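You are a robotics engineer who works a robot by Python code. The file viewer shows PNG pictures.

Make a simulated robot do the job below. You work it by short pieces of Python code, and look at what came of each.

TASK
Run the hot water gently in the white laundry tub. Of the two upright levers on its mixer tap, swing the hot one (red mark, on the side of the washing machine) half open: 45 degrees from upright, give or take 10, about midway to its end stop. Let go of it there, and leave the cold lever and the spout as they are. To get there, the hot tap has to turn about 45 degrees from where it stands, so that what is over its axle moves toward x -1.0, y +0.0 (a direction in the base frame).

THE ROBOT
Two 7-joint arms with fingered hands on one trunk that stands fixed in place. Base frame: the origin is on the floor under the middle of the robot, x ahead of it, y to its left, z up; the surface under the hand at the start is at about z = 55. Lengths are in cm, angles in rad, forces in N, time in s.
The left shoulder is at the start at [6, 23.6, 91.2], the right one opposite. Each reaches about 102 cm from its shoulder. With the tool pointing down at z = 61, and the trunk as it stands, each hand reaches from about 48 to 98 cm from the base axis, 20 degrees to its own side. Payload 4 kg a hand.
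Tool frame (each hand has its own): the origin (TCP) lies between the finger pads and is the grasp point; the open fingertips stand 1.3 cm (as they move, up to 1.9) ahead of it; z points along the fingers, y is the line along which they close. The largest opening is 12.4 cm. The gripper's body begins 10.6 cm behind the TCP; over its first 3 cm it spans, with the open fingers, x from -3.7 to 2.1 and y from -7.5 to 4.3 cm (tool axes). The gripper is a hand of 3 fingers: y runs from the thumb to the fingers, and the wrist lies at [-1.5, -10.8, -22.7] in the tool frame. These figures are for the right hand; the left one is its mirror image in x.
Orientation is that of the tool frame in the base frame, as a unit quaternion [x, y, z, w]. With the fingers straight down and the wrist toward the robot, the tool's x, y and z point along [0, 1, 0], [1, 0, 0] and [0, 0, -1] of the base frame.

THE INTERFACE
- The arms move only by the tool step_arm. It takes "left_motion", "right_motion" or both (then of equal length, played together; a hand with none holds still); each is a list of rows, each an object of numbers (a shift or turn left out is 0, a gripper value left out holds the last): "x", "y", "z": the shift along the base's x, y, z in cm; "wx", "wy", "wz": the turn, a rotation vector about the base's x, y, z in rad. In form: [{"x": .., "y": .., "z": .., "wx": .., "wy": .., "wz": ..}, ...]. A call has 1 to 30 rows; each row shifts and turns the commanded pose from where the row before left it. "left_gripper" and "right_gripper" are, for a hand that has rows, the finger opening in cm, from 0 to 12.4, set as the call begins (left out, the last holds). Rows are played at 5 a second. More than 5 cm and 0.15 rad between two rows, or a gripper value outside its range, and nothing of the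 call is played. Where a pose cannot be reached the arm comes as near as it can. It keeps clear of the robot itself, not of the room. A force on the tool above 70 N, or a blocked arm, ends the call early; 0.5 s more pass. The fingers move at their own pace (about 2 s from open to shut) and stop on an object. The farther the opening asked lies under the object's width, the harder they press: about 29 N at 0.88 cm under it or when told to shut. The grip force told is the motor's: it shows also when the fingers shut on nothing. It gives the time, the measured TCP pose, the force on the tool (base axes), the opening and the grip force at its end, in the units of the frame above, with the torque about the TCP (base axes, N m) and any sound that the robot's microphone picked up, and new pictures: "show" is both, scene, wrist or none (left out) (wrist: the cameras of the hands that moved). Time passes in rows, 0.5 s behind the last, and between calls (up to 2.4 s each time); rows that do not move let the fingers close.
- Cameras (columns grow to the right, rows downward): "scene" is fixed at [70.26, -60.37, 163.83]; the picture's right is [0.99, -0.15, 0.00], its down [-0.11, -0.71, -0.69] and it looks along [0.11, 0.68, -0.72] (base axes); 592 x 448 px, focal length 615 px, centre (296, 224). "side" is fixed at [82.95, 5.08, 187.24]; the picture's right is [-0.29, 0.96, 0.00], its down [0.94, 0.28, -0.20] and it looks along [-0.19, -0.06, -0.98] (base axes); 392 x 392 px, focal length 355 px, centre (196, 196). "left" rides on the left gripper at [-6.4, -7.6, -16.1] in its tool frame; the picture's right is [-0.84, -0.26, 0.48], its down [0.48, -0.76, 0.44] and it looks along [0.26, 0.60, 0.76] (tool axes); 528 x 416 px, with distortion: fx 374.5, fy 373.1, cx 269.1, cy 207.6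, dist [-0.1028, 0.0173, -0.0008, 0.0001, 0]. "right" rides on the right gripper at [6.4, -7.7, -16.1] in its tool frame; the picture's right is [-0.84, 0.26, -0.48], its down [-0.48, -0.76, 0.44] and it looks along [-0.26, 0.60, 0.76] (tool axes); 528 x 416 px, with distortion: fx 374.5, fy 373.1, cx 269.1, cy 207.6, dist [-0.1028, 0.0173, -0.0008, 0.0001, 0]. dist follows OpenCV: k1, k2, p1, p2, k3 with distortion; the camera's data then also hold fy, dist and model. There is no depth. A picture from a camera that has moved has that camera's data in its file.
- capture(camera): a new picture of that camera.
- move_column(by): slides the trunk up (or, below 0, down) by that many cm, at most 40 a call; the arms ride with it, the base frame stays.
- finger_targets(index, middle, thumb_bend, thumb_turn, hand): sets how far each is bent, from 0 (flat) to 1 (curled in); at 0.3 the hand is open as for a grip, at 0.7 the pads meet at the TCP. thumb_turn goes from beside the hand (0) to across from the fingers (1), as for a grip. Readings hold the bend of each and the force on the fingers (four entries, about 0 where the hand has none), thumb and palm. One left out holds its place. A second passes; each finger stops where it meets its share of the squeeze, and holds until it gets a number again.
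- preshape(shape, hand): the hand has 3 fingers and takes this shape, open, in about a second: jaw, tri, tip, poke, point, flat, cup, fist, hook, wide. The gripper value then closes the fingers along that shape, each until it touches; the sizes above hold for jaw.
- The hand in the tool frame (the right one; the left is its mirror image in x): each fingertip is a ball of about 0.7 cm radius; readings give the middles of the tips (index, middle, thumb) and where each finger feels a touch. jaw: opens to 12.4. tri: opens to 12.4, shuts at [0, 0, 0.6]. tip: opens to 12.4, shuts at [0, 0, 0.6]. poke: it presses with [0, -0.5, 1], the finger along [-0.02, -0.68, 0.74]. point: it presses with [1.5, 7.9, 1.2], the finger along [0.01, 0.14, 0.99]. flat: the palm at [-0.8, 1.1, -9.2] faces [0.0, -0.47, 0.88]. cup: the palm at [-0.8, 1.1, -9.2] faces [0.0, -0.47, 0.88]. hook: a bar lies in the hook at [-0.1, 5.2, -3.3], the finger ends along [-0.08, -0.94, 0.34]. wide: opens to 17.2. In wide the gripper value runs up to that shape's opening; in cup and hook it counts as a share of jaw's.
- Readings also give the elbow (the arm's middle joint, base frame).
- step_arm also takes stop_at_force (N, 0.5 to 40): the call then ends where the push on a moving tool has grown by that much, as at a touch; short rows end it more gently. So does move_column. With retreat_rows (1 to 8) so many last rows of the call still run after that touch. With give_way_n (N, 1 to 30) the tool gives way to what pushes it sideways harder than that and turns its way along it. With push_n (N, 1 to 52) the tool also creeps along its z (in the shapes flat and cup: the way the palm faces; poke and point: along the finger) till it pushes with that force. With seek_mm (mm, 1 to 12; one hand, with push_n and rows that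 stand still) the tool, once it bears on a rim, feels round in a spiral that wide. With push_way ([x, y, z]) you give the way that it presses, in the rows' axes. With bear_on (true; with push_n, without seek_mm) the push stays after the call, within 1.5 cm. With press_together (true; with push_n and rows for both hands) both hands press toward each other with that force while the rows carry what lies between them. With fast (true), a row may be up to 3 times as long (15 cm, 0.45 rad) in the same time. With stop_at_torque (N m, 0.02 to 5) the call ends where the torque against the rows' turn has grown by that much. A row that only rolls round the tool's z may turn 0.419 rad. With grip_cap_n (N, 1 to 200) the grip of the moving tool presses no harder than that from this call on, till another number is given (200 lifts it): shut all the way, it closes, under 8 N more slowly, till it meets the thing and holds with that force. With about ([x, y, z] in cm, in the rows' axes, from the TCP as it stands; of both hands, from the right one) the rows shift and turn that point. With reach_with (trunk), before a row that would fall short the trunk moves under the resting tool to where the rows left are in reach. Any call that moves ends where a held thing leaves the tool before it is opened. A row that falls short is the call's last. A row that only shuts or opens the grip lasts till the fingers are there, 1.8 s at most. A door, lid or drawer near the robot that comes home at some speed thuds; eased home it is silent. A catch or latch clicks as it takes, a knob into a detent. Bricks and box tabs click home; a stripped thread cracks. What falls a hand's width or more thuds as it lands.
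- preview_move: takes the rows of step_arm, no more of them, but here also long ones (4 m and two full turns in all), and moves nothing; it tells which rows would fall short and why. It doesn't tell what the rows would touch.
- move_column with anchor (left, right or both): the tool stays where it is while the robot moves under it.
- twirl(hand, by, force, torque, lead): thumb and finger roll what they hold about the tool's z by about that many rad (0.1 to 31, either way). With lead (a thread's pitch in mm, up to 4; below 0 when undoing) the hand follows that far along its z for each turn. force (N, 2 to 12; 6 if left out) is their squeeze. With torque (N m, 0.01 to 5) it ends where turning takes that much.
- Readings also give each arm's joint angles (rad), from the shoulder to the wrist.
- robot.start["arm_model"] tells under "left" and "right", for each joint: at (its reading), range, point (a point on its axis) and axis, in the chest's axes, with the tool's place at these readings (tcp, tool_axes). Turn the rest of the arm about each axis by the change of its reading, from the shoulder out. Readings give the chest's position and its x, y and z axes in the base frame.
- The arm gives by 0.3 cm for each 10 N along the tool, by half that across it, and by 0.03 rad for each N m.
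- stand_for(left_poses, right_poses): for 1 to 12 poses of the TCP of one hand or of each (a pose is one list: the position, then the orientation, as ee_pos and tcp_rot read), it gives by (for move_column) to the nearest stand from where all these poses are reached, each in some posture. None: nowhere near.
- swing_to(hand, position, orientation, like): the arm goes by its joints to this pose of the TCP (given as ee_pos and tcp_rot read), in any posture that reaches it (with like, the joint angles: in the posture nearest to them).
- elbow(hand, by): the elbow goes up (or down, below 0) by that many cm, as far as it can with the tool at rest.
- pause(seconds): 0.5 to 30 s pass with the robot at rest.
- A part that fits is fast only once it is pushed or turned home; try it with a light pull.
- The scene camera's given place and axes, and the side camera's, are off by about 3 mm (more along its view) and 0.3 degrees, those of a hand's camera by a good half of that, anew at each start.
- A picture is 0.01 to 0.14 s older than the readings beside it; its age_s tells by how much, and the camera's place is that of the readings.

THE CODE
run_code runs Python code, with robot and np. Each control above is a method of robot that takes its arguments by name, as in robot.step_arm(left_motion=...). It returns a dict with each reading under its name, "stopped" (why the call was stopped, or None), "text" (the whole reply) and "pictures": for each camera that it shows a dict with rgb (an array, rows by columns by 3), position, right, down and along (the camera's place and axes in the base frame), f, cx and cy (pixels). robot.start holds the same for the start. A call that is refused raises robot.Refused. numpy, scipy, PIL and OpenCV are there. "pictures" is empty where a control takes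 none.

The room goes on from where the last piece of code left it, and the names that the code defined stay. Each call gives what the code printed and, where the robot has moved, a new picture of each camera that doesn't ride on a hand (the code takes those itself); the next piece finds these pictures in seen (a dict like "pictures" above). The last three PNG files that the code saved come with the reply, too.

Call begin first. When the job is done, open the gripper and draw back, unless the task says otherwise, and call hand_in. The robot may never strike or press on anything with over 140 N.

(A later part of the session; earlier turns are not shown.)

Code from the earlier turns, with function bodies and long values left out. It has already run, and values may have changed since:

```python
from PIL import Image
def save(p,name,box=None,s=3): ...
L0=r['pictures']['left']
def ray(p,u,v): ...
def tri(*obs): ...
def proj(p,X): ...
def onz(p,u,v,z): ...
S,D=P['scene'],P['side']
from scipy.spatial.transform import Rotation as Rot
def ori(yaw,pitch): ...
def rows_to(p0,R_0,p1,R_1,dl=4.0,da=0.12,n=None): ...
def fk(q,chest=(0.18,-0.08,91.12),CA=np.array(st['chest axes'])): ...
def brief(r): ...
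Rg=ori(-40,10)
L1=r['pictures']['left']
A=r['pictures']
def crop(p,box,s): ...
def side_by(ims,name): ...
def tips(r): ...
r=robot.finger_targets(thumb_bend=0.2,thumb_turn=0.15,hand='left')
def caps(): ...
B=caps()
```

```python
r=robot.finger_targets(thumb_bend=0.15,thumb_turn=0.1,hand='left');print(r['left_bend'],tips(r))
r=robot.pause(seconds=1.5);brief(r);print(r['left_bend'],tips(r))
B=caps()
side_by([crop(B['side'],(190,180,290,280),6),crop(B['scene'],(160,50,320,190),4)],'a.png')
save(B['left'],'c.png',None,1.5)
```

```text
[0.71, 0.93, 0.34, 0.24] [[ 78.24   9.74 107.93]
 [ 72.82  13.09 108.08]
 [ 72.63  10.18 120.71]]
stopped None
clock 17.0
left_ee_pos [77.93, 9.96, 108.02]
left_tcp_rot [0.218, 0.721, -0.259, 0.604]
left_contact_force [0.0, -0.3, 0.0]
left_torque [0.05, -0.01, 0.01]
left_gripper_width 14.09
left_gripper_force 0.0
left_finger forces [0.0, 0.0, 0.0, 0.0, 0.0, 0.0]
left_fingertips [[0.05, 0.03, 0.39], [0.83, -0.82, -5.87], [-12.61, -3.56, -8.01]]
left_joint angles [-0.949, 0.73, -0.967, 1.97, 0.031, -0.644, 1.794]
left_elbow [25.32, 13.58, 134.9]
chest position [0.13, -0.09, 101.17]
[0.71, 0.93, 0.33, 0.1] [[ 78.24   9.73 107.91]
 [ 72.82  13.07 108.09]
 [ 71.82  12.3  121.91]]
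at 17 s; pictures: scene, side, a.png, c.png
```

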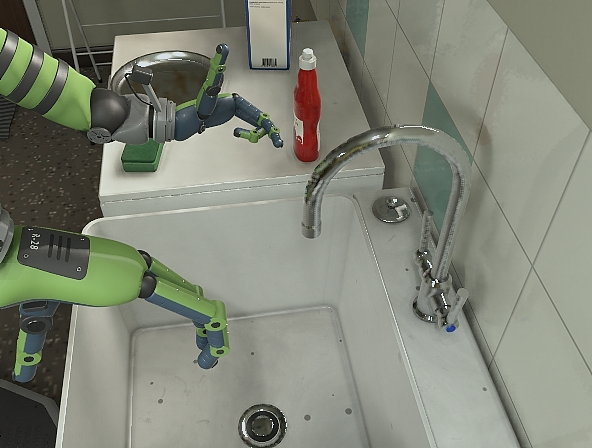

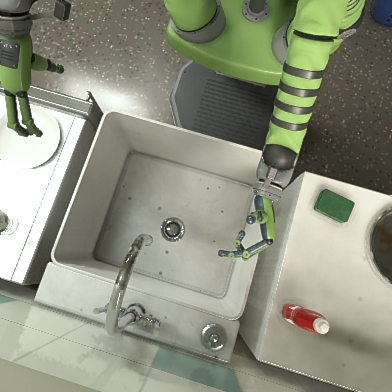

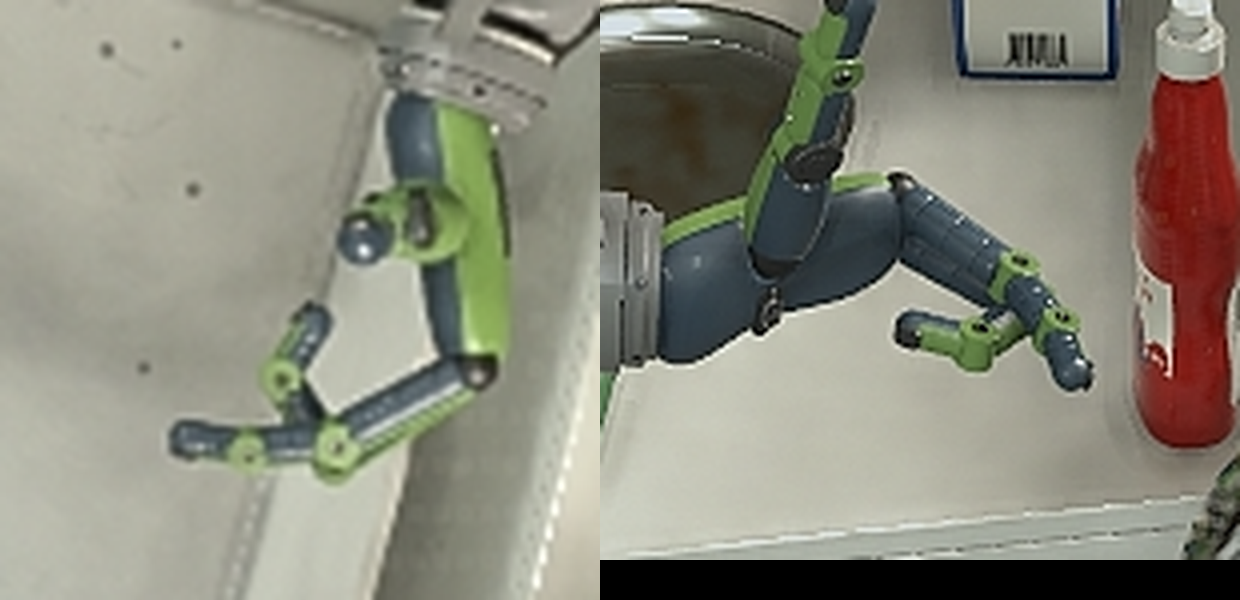

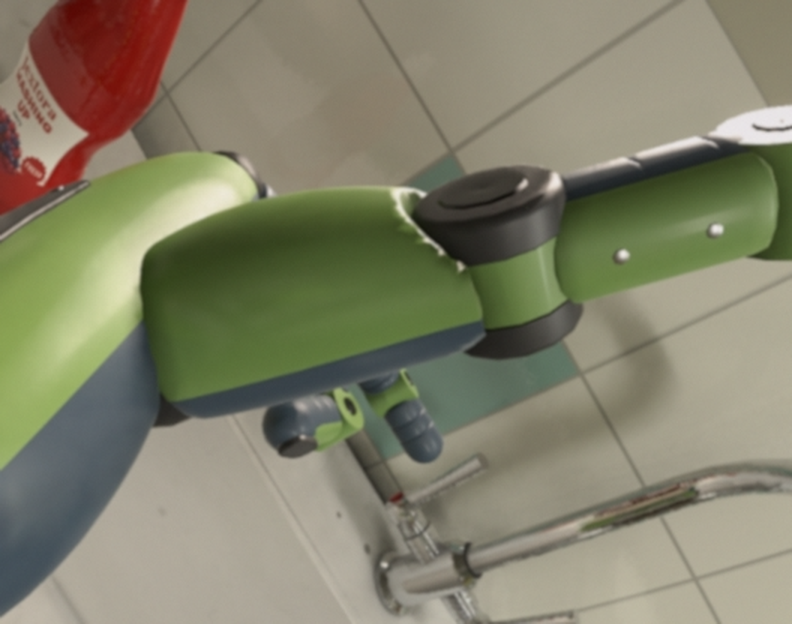

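```python
print('red',tri((L0,422,32),(B['left'],396/1.5,498/1.5),(D,160,324.6)))
cur=np.array([78,10,108.])
tg=np.array([92,5.5,99.])
rows=rows_to(cur,Rg,tg,Rg,dl=1.2)
r=robot.step_arm(left_motion=rows);brief(r);cur=tg
tg=np.array([100.9,4.5,97.7])
rows=rows_to(cur,Rg,tg,Rg,dl=0.5)
print(robot.preview_move(left_motion=rows)['text'])
r=robot.step_arm(left_motion=rows+[{}]*2,stop_at_force=6);brief(r);print(tips(r))
B=caps()
side_by([crop(B['side'],(110,260,220,360),6),crop(B['scene'],(350,150,490,340),3.2)],'a.png')
save(B['left'],'c.png',None,2)
```

```text
red (array([99.54,  0.36, 90.77]), [0.16, 0.18, 0.05])
stopped None
clock 20.5
left_ee_pos [91.67, 5.39, 98.84]
left_tcp_rot [0.218, 0.721, -0.259, 0.604]
left_contact_force [-0.6, 0.0, 0.9]
left_torque [0.02, -0.03, 0.03]
left_gripper_width 14.09
left_gripper_force 0.2
left_finger forces [0.0, 0.1, 0.1, 0.1, 0.0, 0.0]
left_fingertips [[0.05, 0.03, 0.39], [0.83, -0.82, -5.87], [-12.63, -3.54, -8.04]]
left_joint angles [-0.684, 1.114, -0.836, 1.464, 0.119, -0.539, 1.88]
left_elbow [36.61, 9.1, 122.79]
chest position [0.23, -0.03, 101.11]
every row is in reach
left fingertips at the last pose, as now bent (base frame): [[101.1, 4.2, 97.7], [95.6, 7.6, 97.7], [94.5, 7.0, 111.6]]
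stopped None
clock 25.2
left_ee_pos [100.76, 4.6, 97.66]
left_tcp_rot [0.218, 0.72, -0.26, 0.605]
left_contact_force [-0.4, 0.1, 1.0]
left_torque [0.0, 0.01, 0.02]
left_gripper_width 14.09
left_gripper_force 0.0
left_finger forces [0.1, 0.1, 0.0, 0.0, 0.0, 0.1]
left_fingertips [[0.05, 0.03, 0.39], [0.83, -0.82, -5.87], [-12.63, -3.54, -8.04]]
left_joint angles [-0.508, 1.3, -0.81, 0.993, 0.169, -0.314, 1.866]
left_elbow [41.57, 10.62, 114.31]
chest position [0.24, -0.05, 101.23]
[[101.07   4.37  97.56]
 [ 95.65   7.72  97.71]
 [ 94.62   7.02 111.56]]
at 25 s; pictures: scene, side, a.png, c.png
```

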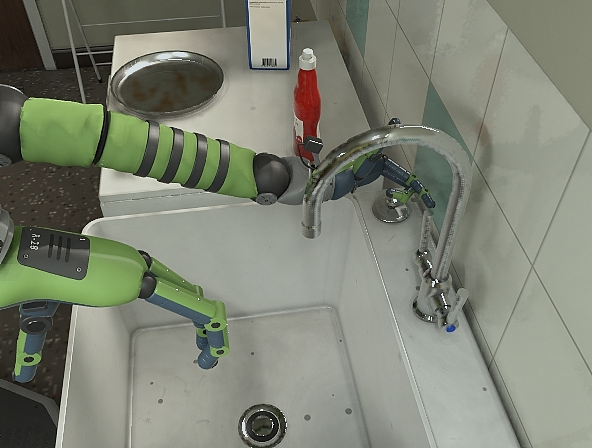

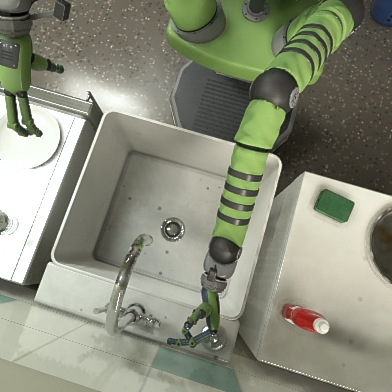

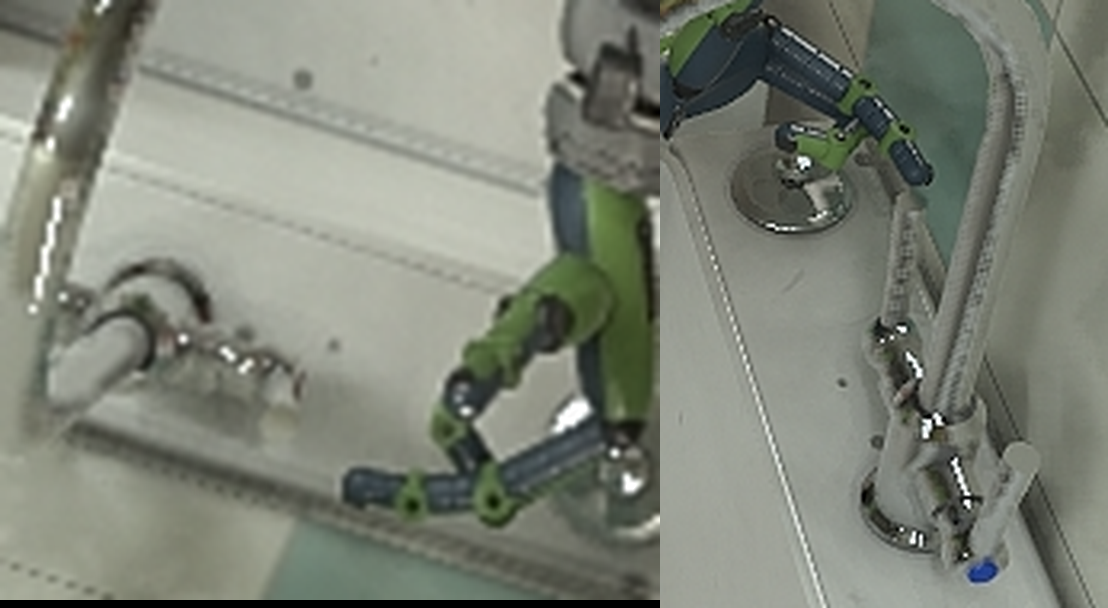

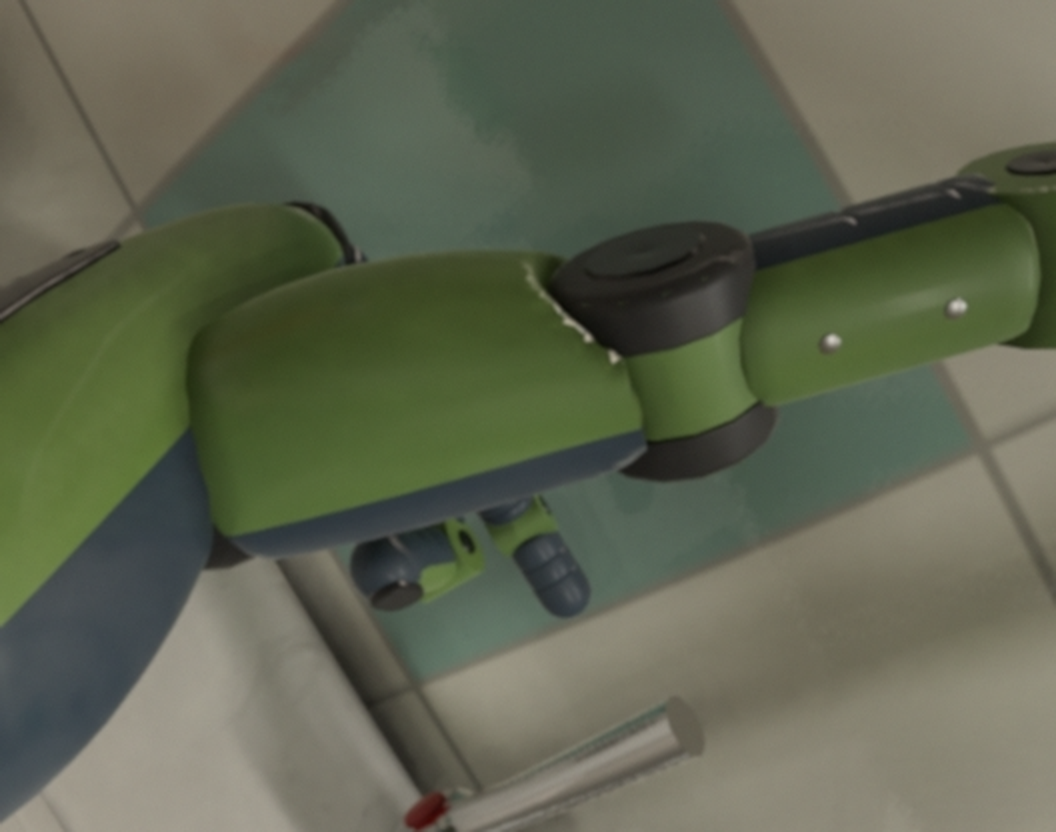

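```python
L2=B['left']
print('top',tri((S,427.5,212),(D,156.25,330.6),(L1,643/2,615/2),(L2,685/2,726/2)))
print('red',tri((L0,422,32),(L2,427/2,811/2),(D,160,324.6)))
print('tip',tri((B['side'],110+363/6,260+485/6),(L2,565/2,590/2),(B['scene'],350+(918-660)/3.2,150+172/3.2)))
cur=np.array([100.9,4.5,97.7])
tg=np.array([101.5,3.5,97.7]);rows=rows_to(cur,Rg,tg,Rg,dl=0.4);cur=tg
tg=np.array([101.5,-0.5,97.7]);rows+=rows_to(cur,Rg,tg,Rg,dl=0.3);cur=tg
print(robot.preview_move(left_motion=rows)['text'])
r=robot.step_arm(left_motion=rows+[{}]*2,stop_at_force=4);brief(r);print(tips(r))
B=caps()
def show(B):
    side_by([crop(B['side'],(110,260,220,360),6),crop(B['scene'],(350,150,490,340),3.2)],'a.png')
    save(B['left'],'c.png',None,2)
show(B)
```

```text
top (array([99.57,  0.45, 99.34]), [0.17, 0.09, 0.01, 0.15])
red (array([99.58,  0.39, 90.82]), [0.19, 0.2, 0.01])
tip (array([101.33,   4.13,  97.38]), [0.16, 0.18, 0.19])
every row is in reach
left fingertips at the last pose, as now bent (base frame): [[101.7, -0.9, 97.7], [96.2, 2.5, 97.7], [95.1, 1.9, 111.6]]
stopped None
clock 29.8
left_ee_pos [101.42, -0.6, 97.82]
left_tcp_rot [0.218, 0.72, -0.26, 0.605]
left_contact_force [0.9, -0.4, 0.4]
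left_torque [0.01, 0.03, 0.02]
left_gripper_width 14.09
left_gripper_force 0.1
left_finger forces [0.0, 0.0, 0.0, 0.1, 0.0, 0.0]
left_fingertips [[0.05, 0.03, 0.39], [0.83, -0.82, -5.87], [-12.63, -3.54, -8.04]]
left_joint angles [-0.567, 1.407, -0.939, 0.871, 0.346, -0.213, 1.854]
left_elbow [41.34, 7.35, 111.6]
chest position [0.23, -0.07, 101.19]
[[101.73  -0.83  97.72]
 [ 96.31   2.52  97.87]
 [ 95.28   1.82 111.72]]
at 30 s; pictures: scene, side, a.png, c.png
```

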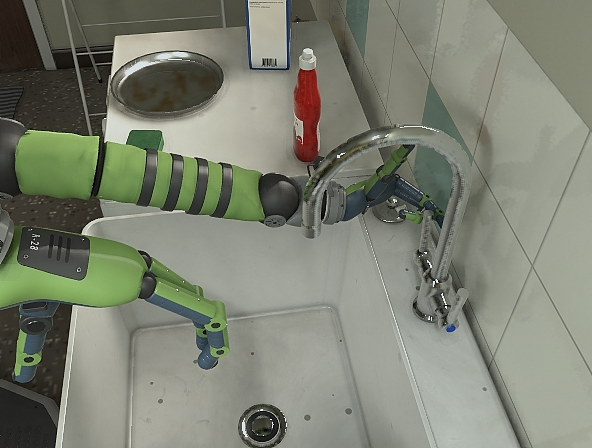

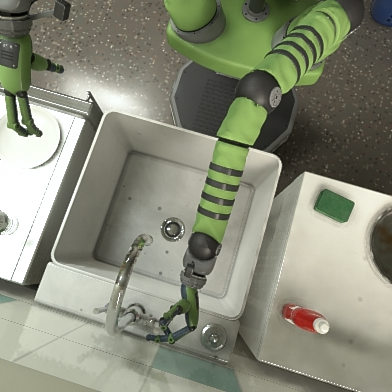

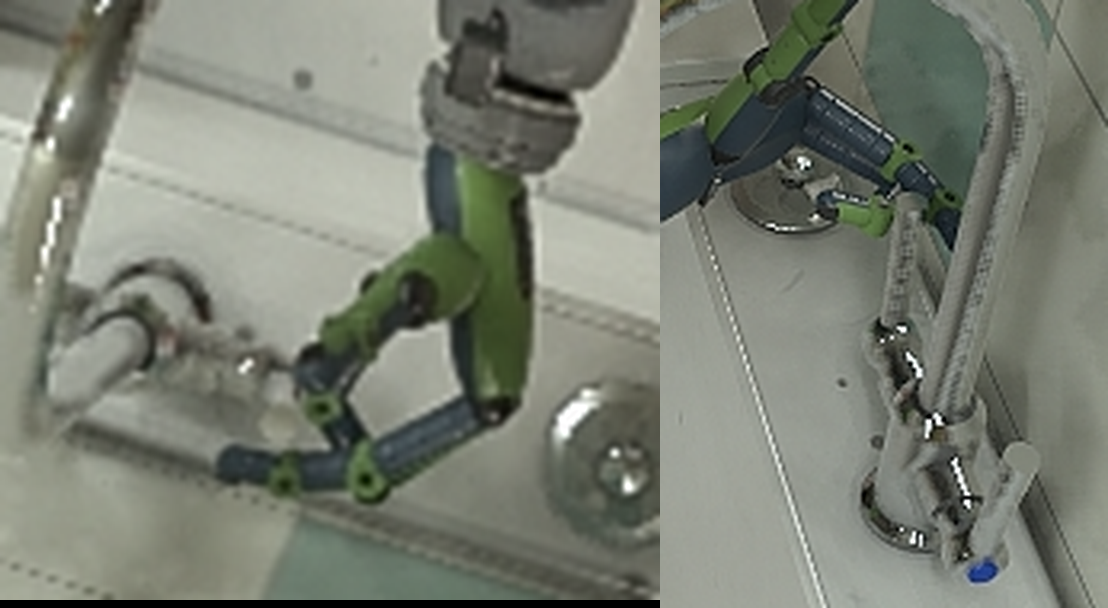

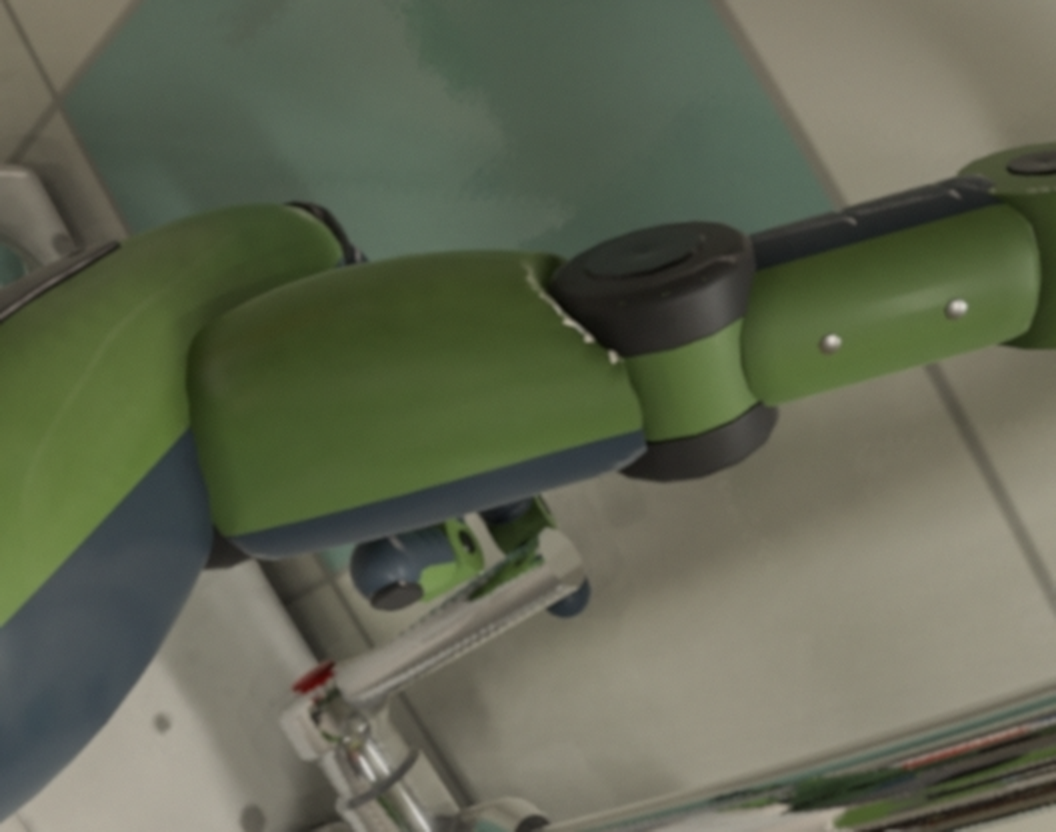

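```python
AX=np.array([99.57,90.8])
def tcp_at(th,off=1.4,rho=6.8,y=-0.3):
    t=np.radians(th)
    return np.array([AX[0]+off*np.cos(t)-rho*np.sin(t)-0.31,y,AX[1]+off*np.sin(t)+rho*np.cos(t)+0.1])
def path(pts):
    global cur
    rows=[]
    for p in pts:
        d=p-cur;rows.append(dict(x=d[0],y=d[1],z=d[2]));cur=p
    return rows
for ths in (np.arange(-4,4.1,2),np.arange(6,20.1,2)):
    rows=path([tcp_at(t) for t in ths])
    r=robot.step_arm(left_motion=rows+[{}]*3,stop_at_force=15)
    print(ths[-1],cur.round(2),r['stopped'],r['left_ee_pos'],r['left_contact_force'],r['left_finger forces'],tips(r)[0])
    if r['stopped']:break
print(r['text'])
B=caps();show(B)
```

```text
4.0 [100.18  -0.3   97.78] None [100.12, -0.28, 97.9] [3.9, -0.3, 0.8] [3.5, 0.0, 0.0, 0.0, 0.0, 0.0] [100.85  -0.42  97.84]
20.0 [98.25 -0.3  97.77] None [98.15, -0.4, 97.87] [5.1, 0.5, 0.8] [4.6, 0.1, 0.1, 0.1, 0.0, 0.0] [98.79 -0.47 97.76]
clock: 34.0
left_ee_pos: [98.15, -0.4, 97.87]
left_tcp_rot: [0.219, 0.72, -0.26, 0.605]
left_contact_force: [5.1, 0.5, 0.8]
left_mean force: [4.41, 0.15, 0.18]
left_torque: [0.05, -0.05, -0.05]
left_gripper_width: 14.34
left_gripper_force: 2.0
left_shape: fingers
left_bend: [0.7, 0.93, 0.33, 0.1]
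left_finger forces: [4.6, 0.1, 0.1, 0.1, 0.0, 0.0]
left_fingertips: [[0.0, 0.36, 0.55], [0.83, -0.82, -5.87], [-12.63, -3.54, -8.04]]
left_touch: [[0.2, 0.67, -0.41], -, -]
left_joint angles: [-0.646, 1.328, -0.908, 1.086, 0.284, -0.326, 1.874]
left_elbow: [39.03, 6.27, 115.11]
right_ee_pos: [60.4, -32.32, 121.88]
right_tcp_rot: [0.707, 0.707, 0.0, -0.001]
right_contact_force: [-1.3, -0.3, -0.2]
right_mean force: [0.48, -0.04, -0.22]
right_torque: [-0.02, -0.05, -0.01]
right_gripper_width: 12.34
right_gripper_force: 0.1
right_shape: jaw
right_bend: [0.3, 0.3, 0.3, 0.98]
right_finger forces: [0.0, 0.0, 0.0, 0.0, 0.0, 0.0]
right_fingertips: [[0.78, 6.87, 0.52], [-0.88, 6.93, 0.46], [-0.03, -6.9, 0.18]]
right_joint angles: [-0.093, 0.066, 0.03, 1.475, -0.424, 0.998, 0.122]
right_elbow: [12.34, -36.56, 138.23]
left joints allow a turn about the tool's z of: [1.92, -1.571]
trunk travel left (down, up): [-37.5, 21.5]
chest position: [0.3, -0.04, 101.09]
chest axes: [[1.0, 0.0, -0.0027], [0.0, 1.0, 0.001], [0.0027, -0.001, 1.0]]
at 35 s; pictures: scene, side, a.png, c.png
```

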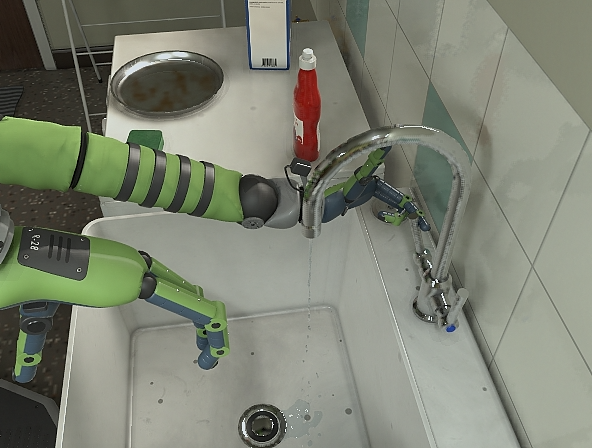

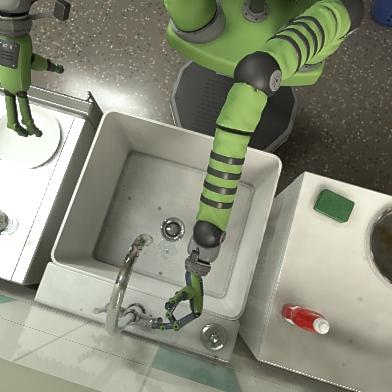

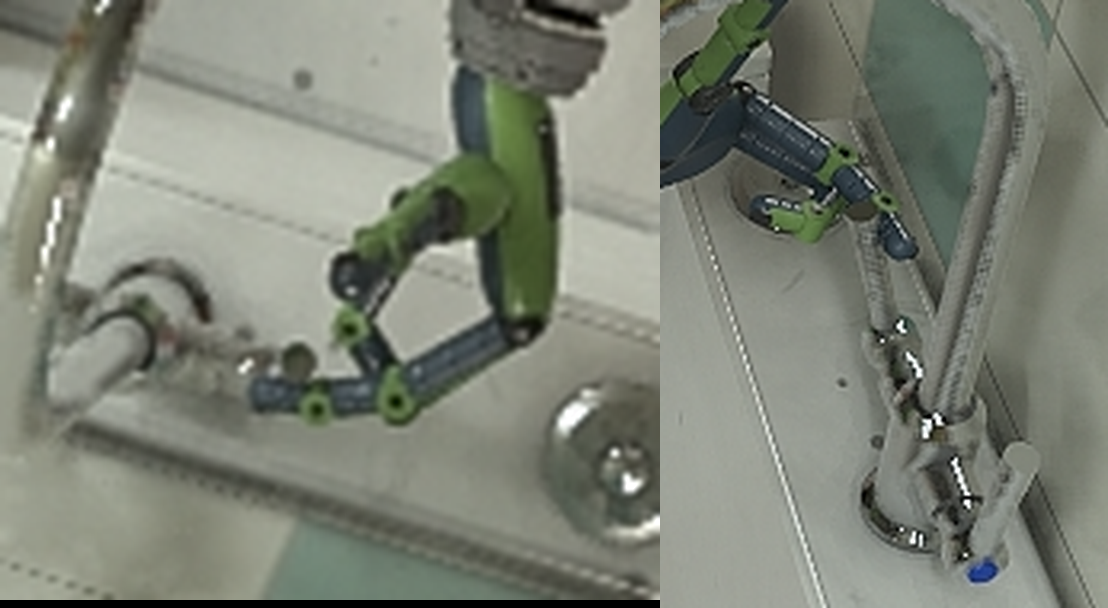

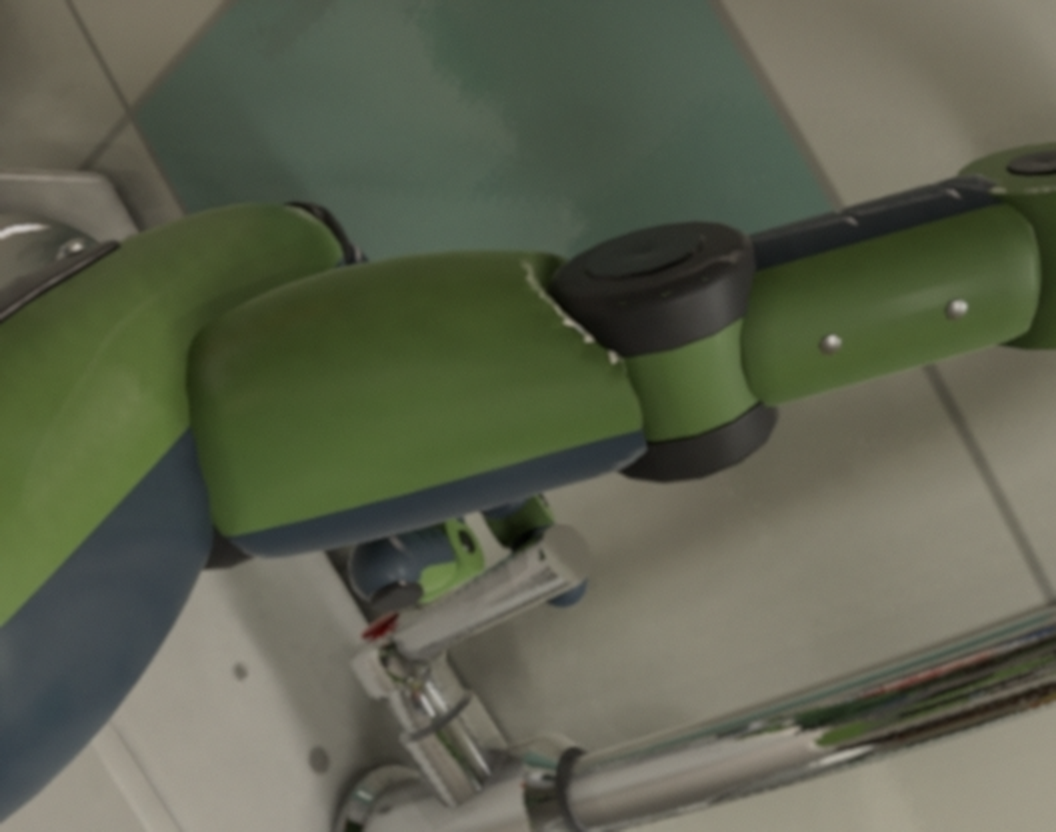

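```python
def ang(X): return round(float(np.degrees(np.arctan2(AX[0]-X[0],X[2]-AX[1]))),1), round(float(np.hypot(AX[0]-X[0],X[2]-AX[1])),2)
X=tri((B['side'],110+298/6,260+360/6),(B['scene'],350+200/3.2,150+211/3.2),(B['left'],566/2,553/2));print(X,ang(X[0]))
for ths in (np.arange(22,34.1,2),np.arange(36,44.1,2)):
    rows=path([tcp_at(t) for t in ths])
    r=robot.step_arm(left_motion=rows+[{}]*3,stop_at_force=12)
    print(ths[-1],cur.round(2),r['stopped'],r['left_ee_pos'],r['left_contact_force'],r['left_finger forces'],tips(r)[0],r['left_touch'] if 'left_touch' in r else None)
    if r['stopped']:break
B=caps();show(B)
```

```text
(array([97.21,  0.41, 98.89]), [0.02, 0.09, 0.1]) (16.3, 8.43)
34.0 [96.62 -0.3  97.32] None [96.48, -0.35, 97.46] [5.2, 1.4, 1.5] [4.6, 0.1, 0.1, 0.1, 0.1, 0.1] [97.12 -0.43 97.35] [[0.24, 0.78, -0.34], None, None]
44.0 [95.54 -0.3  96.76] None [95.33, -0.39, 96.96] [5.3, 0.2, 1.6] [4.4, 0.1, 0.0, 0.1, 0.0, 0.0] [95.97 -0.47 96.85] [[0.34, 0.72, -0.27], None, None]
at 41 s; pictures: scene, side, a.png, c.png
```

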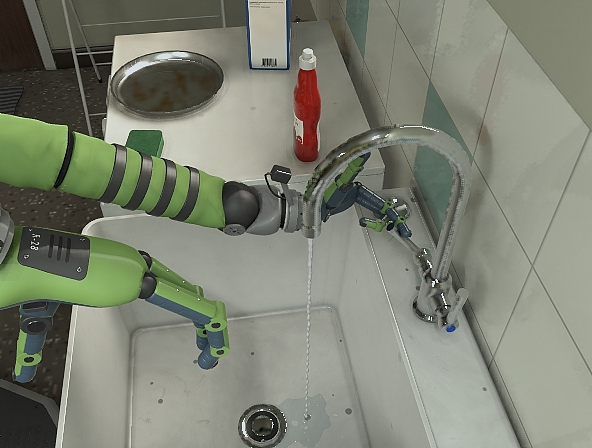

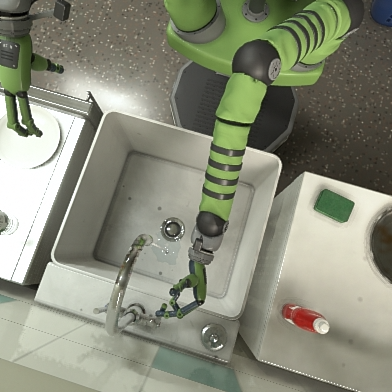

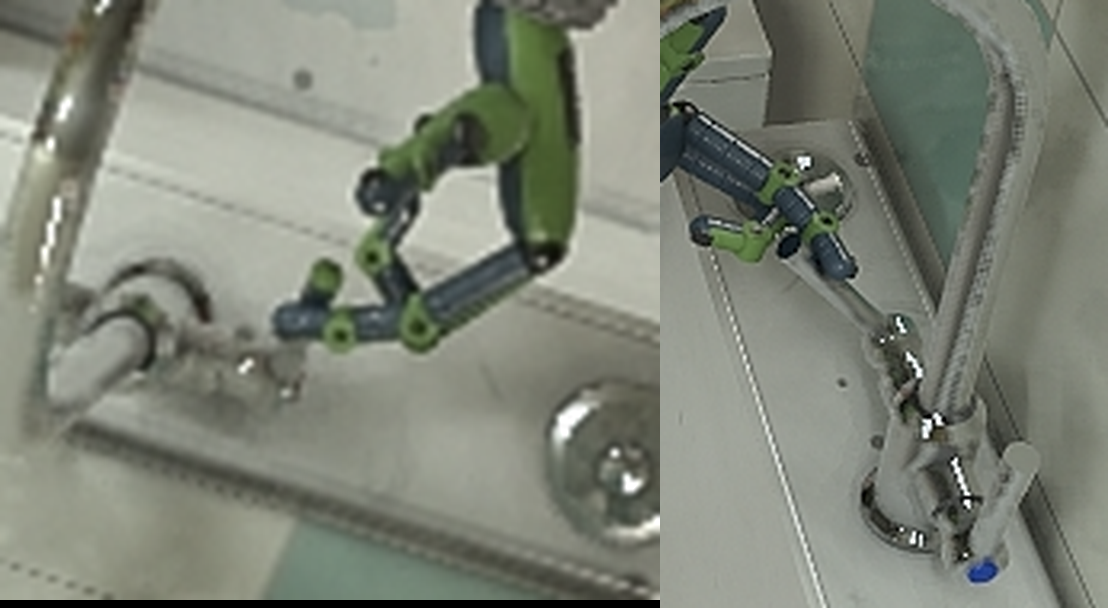

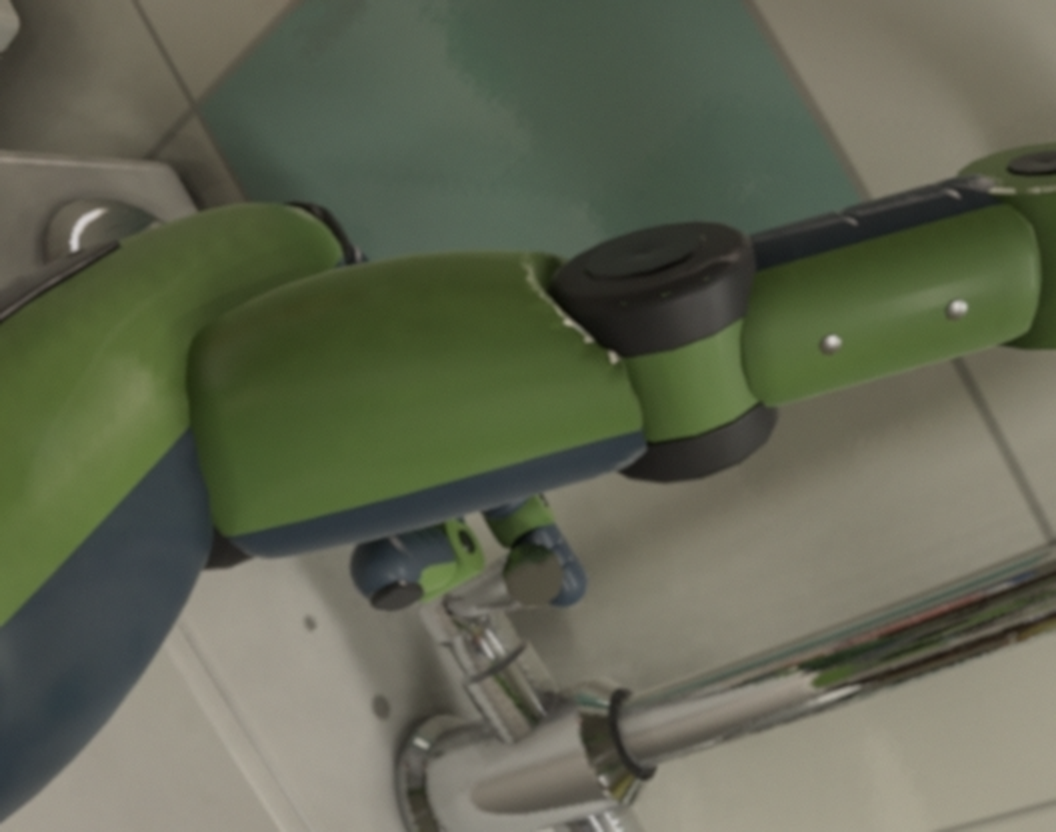

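```python
X=tri((B['side'],110+326/6,260+273/6),(B['scene'],350+130/3.2,150+245/3.2),(B['left'],533/2,574/2));print(X,ang(X[0]))
# axle height from the three measured top positions
T=np.array([[99.55,99.3],[97.21,98.89],[X[0][0],X[0][2]]])
for zc in (90.4,90.8,91.2): print(zc,np.hypot(T[:,0]-99.55,T[:,1]-zc).round(2),np.degrees(np.arctan2(99.55-T[:,0],T[:,1]-zc)).round(1))
```

```text
(array([94.03,  0.42, 97.12]), [0.1, 0.09, 0.17]) (41.2, 8.4)
90.4 [8.9  8.81 8.7 ] [ 0.  15.4 39.4]
90.8 [8.5  8.42 8.39] [ 0.  16.1 41.1]
91.2 [8.1  8.04 8.09] [ 0.  16.9 43. ]
at 41 s; pictures: none, as the robot has not moved
```

```python
rows=path([tcp_at(t) for t in (45,46,47)])
r=robot.step_arm(left_motion=rows+[{}]*3,stop_at_force=12)
print(r['stopped'],r['left_ee_pos'],r['left_contact_force'],r['left_finger forces'])
if not r['stopped']:
    rows=path([tcp_at(47,off=o,y=y) for o,y in ((1.7,-0.3),(2.0,-0.2),(2.3,0),(2.6,0.3))])
    r=robot.step_arm(left_motion=rows+[{}]*2);print(r['stopped'],r['left_ee_pos'],r['left_contact_force'],r['left_finger forces'])
    tg=cur+np.array([0,5,1.5]);rows=rows_to(cur,Rg,tg,Rg,dl=0.5);cur=tg
    r=robot.step_arm(left_motion=rows+[{}]*2,stop_at_force=4);brief(r)
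B=caps();show(B)
```

```text
None [95.2, -0.34, 96.56] [5.4, 0.8, 1.9] [4.2, 0.0, 0.1, 0.0, 0.0, 0.0]
None [95.87, 0.23, 97.48] [0.0, 0.5, 0.5] [0.0, 0.0, 0.1, 0.0, 0.0, 0.0]
stopped None
clock 46.6
left_ee_pos [95.84, 5.17, 99.12]
left_tcp_rot [0.218, 0.721, -0.259, 0.605]
left_contact_force [0.5, -0.3, -0.9]
left_torque [0.02, 0.0, 0.01]
left_gripper_width 14.14
left_gripper_force 0.1
left_finger forces [0.0, 0.1, 0.0, 0.1, 0.1, 0.0]
left_fingertips [[0.0, 0.11, 0.47], [0.83, -0.82, -5.87], [-12.63, -3.54, -8.04]]
left_joint angles [-0.621, 1.192, -0.846, 1.274, 0.106, -0.44, 1.925]
left_elbow [38.45, 9.32, 119.39]
chest position [0.24, -0.17, 101.22]
at 47 s; pictures: scene, side, a.png, c.png
```

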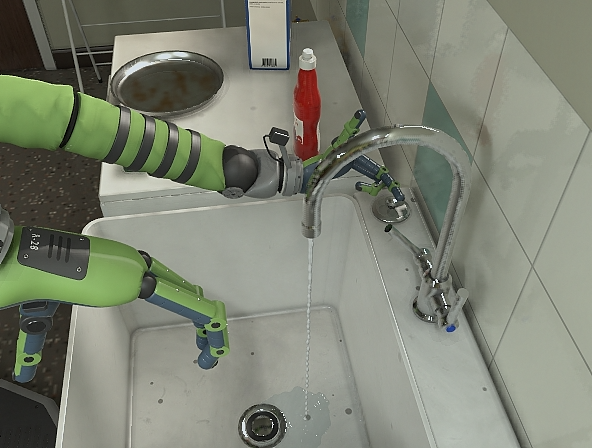

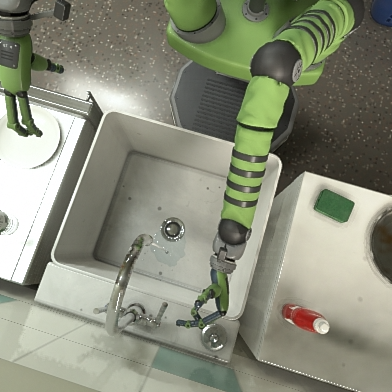

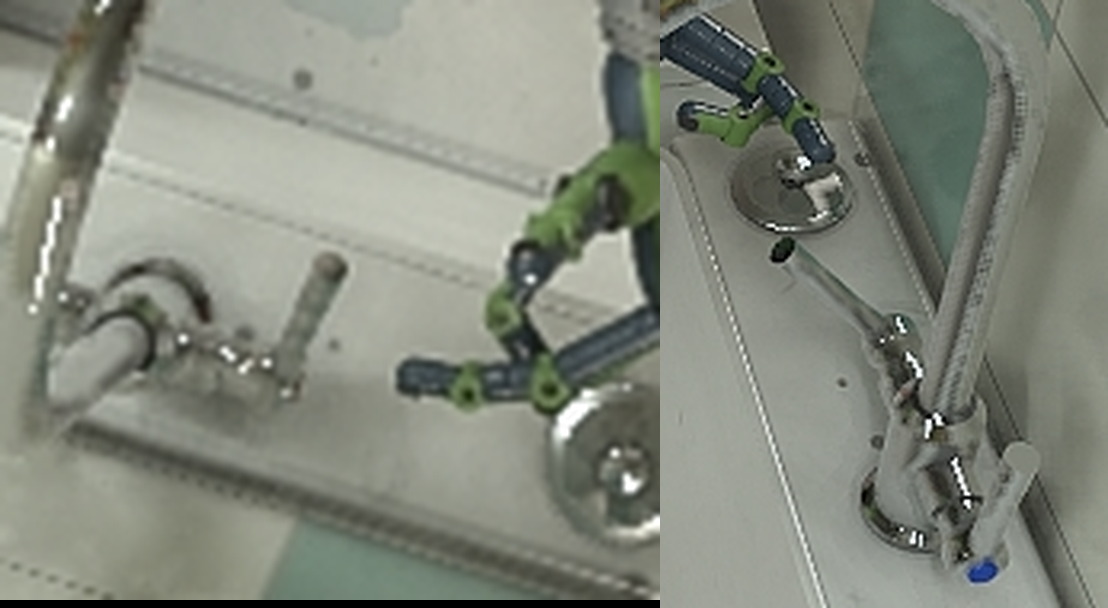

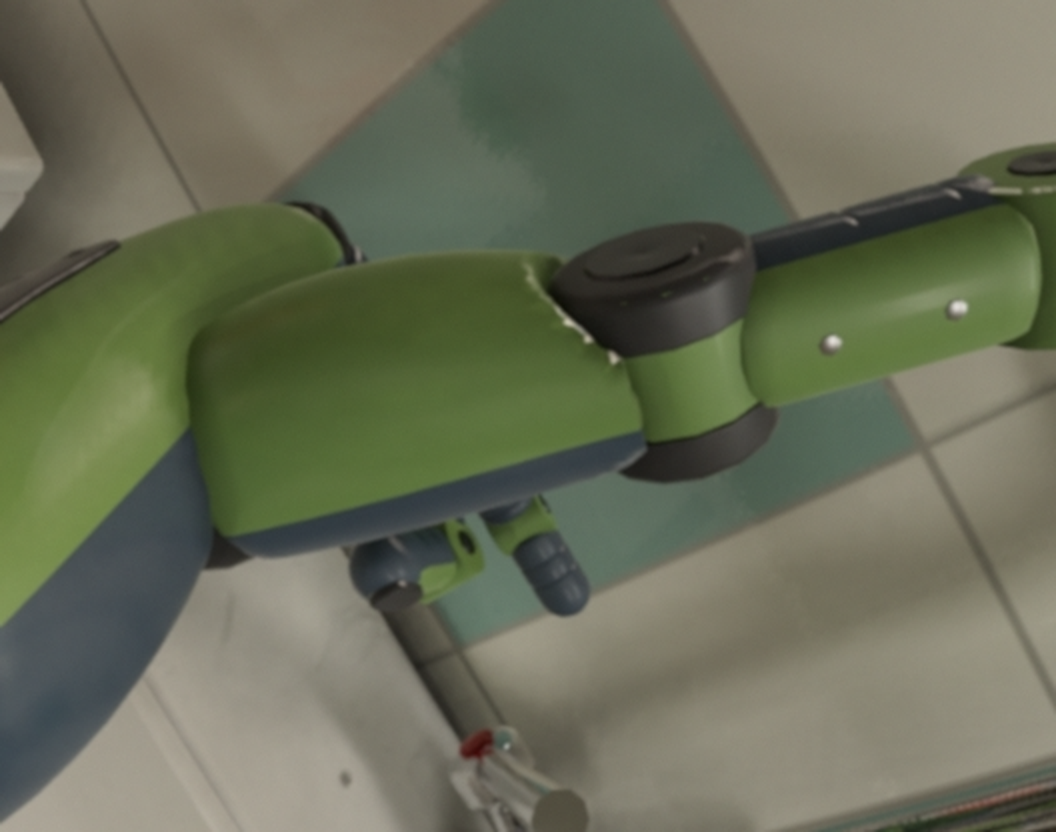

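```python
X=tri((B['side'],110+330/6,260+266/6),(B['scene'],350+123/3.2,150+250/3.2),(B['left'],559/2,815/2));print(X,ang(X[0]))
tg=np.array([88,8,106.]);rows=rows_to(cur,Rg,tg,Rg,dl=1.2);cur=tg
tg=np.array([74,12,111.]);rows+=rows_to(cur,Rg,tg,Rg,dl=1.5);cur=tg
print(robot.preview_move(left_motion=rows)['text'])
r=robot.step_arm(left_motion=rows);print(r['stopped'],r['left_ee_pos'])
r=robot.preshape(shape='jaw',hand='left')
r=robot.pause(seconds=8);brief(r)
B=caps();show(B)
side_by([crop(S,(280,110,500,448),2.5),crop(B['scene'],(280,110,500,448),2.5)],'b.png')
```

```text
(array([93.81,  0.5 , 96.74]), [0.15, 0.11, 0.25]) (44.1, 8.27)
every row is in reach
left fingertips at the last pose, as now bent (base frame): [[74.2, 11.6, 111.0], [68.7, 14.9, 111.0], [67.6, 14.4, 124.9]]
None [73.68, 11.91, 110.97]
stopped None
clock 60.3
left_ee_pos [73.7, 11.94, 110.95]
left_tcp_rot [0.218, 0.72, -0.259, 0.605]
left_contact_force [-0.5, -0.7, -0.4]
left_torque [-0.03, 0.0, -0.01]
left_gripper_width 11.64
left_gripper_force 0.0
left_finger forces [0.1, 0.0, 0.0, 0.1, 0.0, 0.0]
left_fingertips [[-0.8, 6.87, 0.51], [0.9, 6.9, 0.57], [-0.03, -6.87, 0.21]]
left_joint angles [-1.072, 0.606, -1.075, 2.087, -0.009, -0.632, 1.763]
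left_elbow [20.69, 16.1, 137.57]
chest position [0.12, -0.02, 101.14]
at 61 s; pictures: scene, side, a.png, c.png, b.png
```

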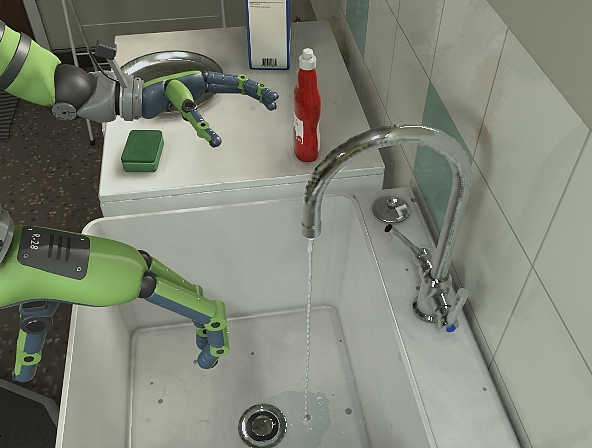

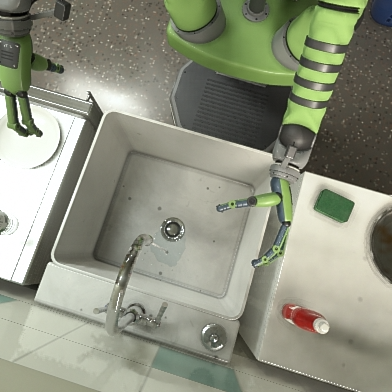

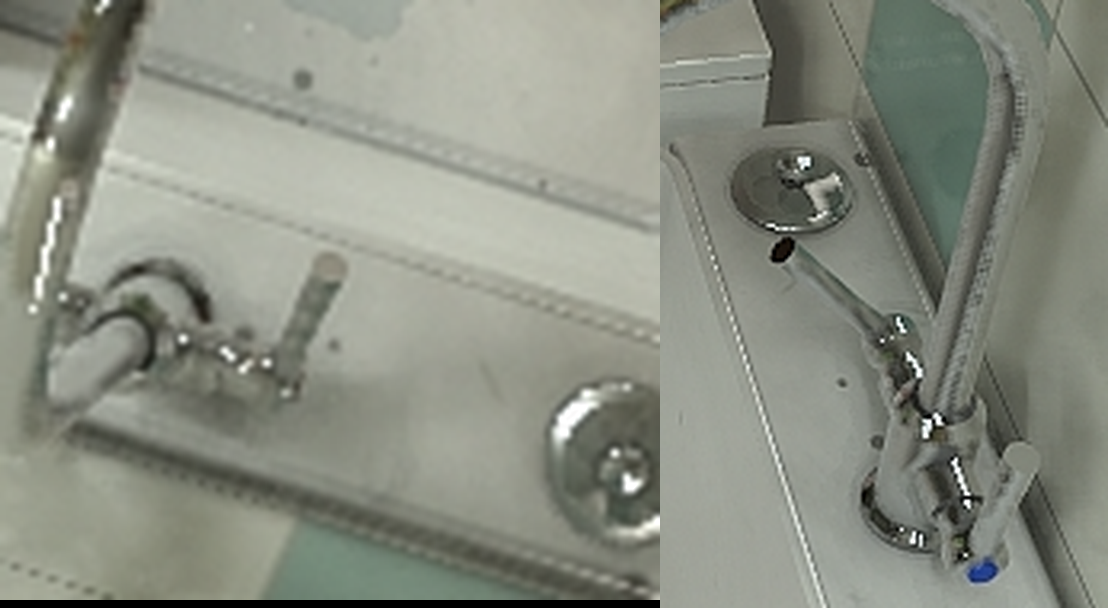

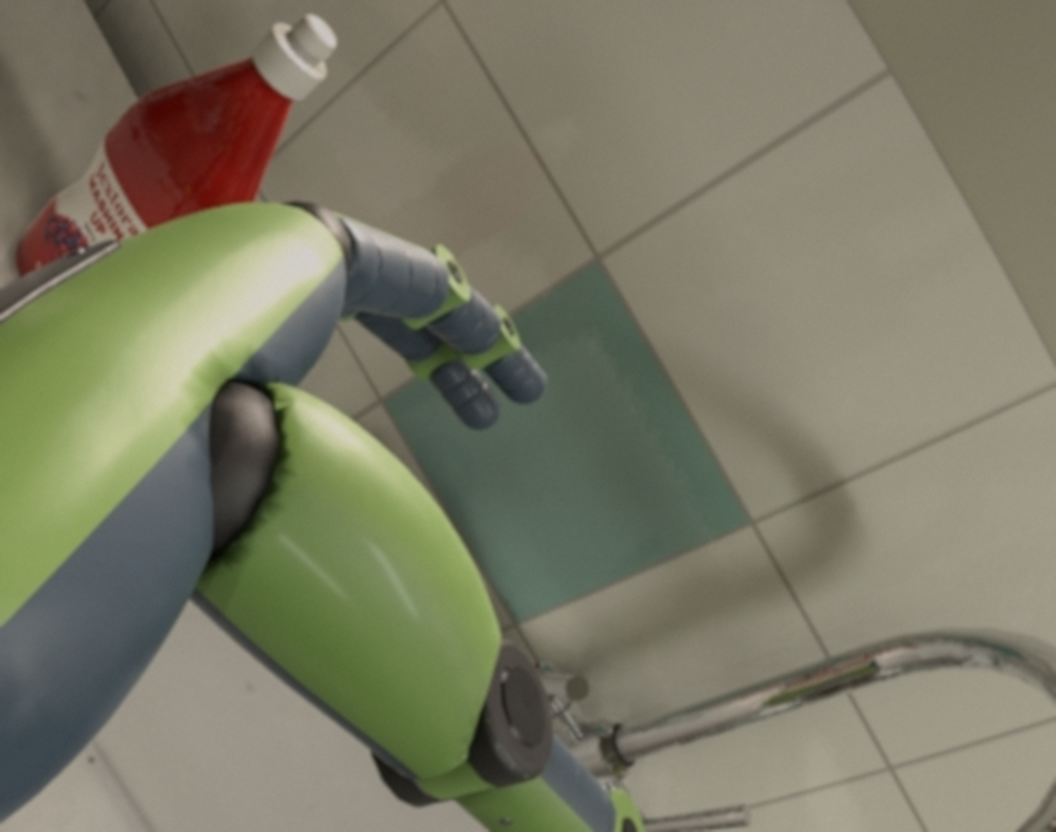

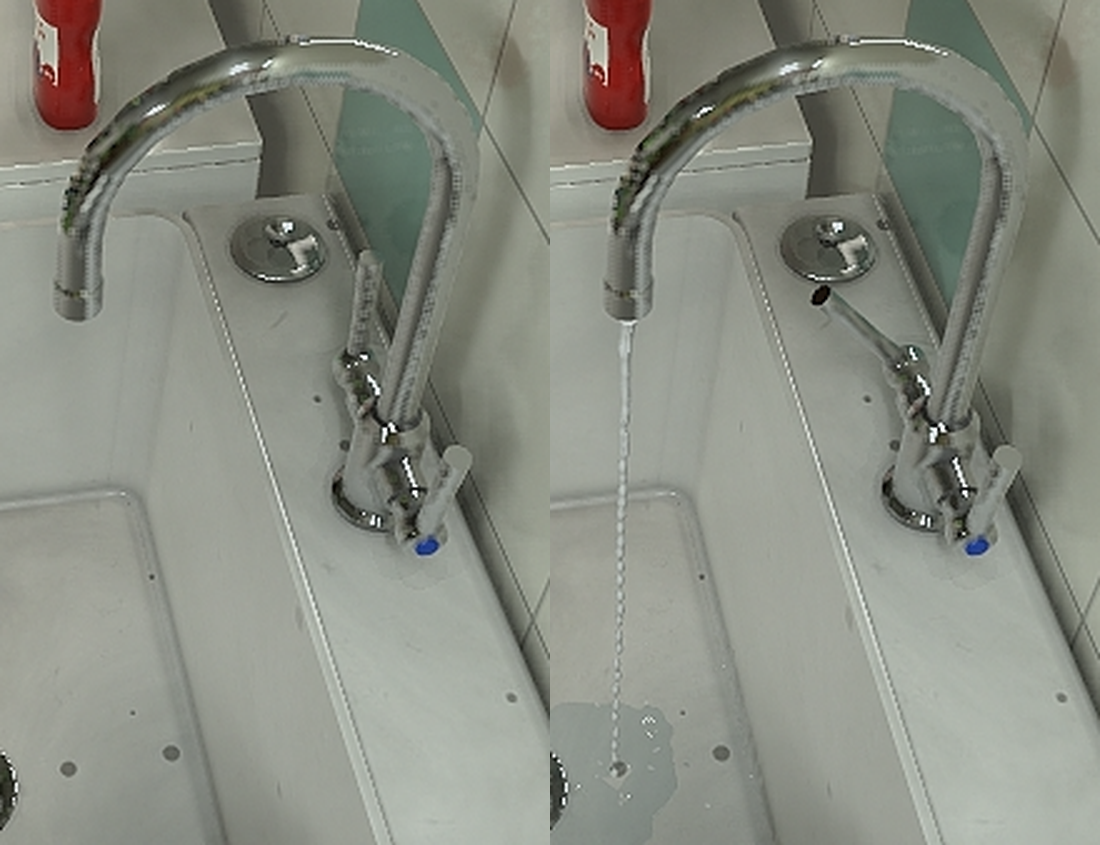

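Request:
hand_in()

```text
Handed in.
```

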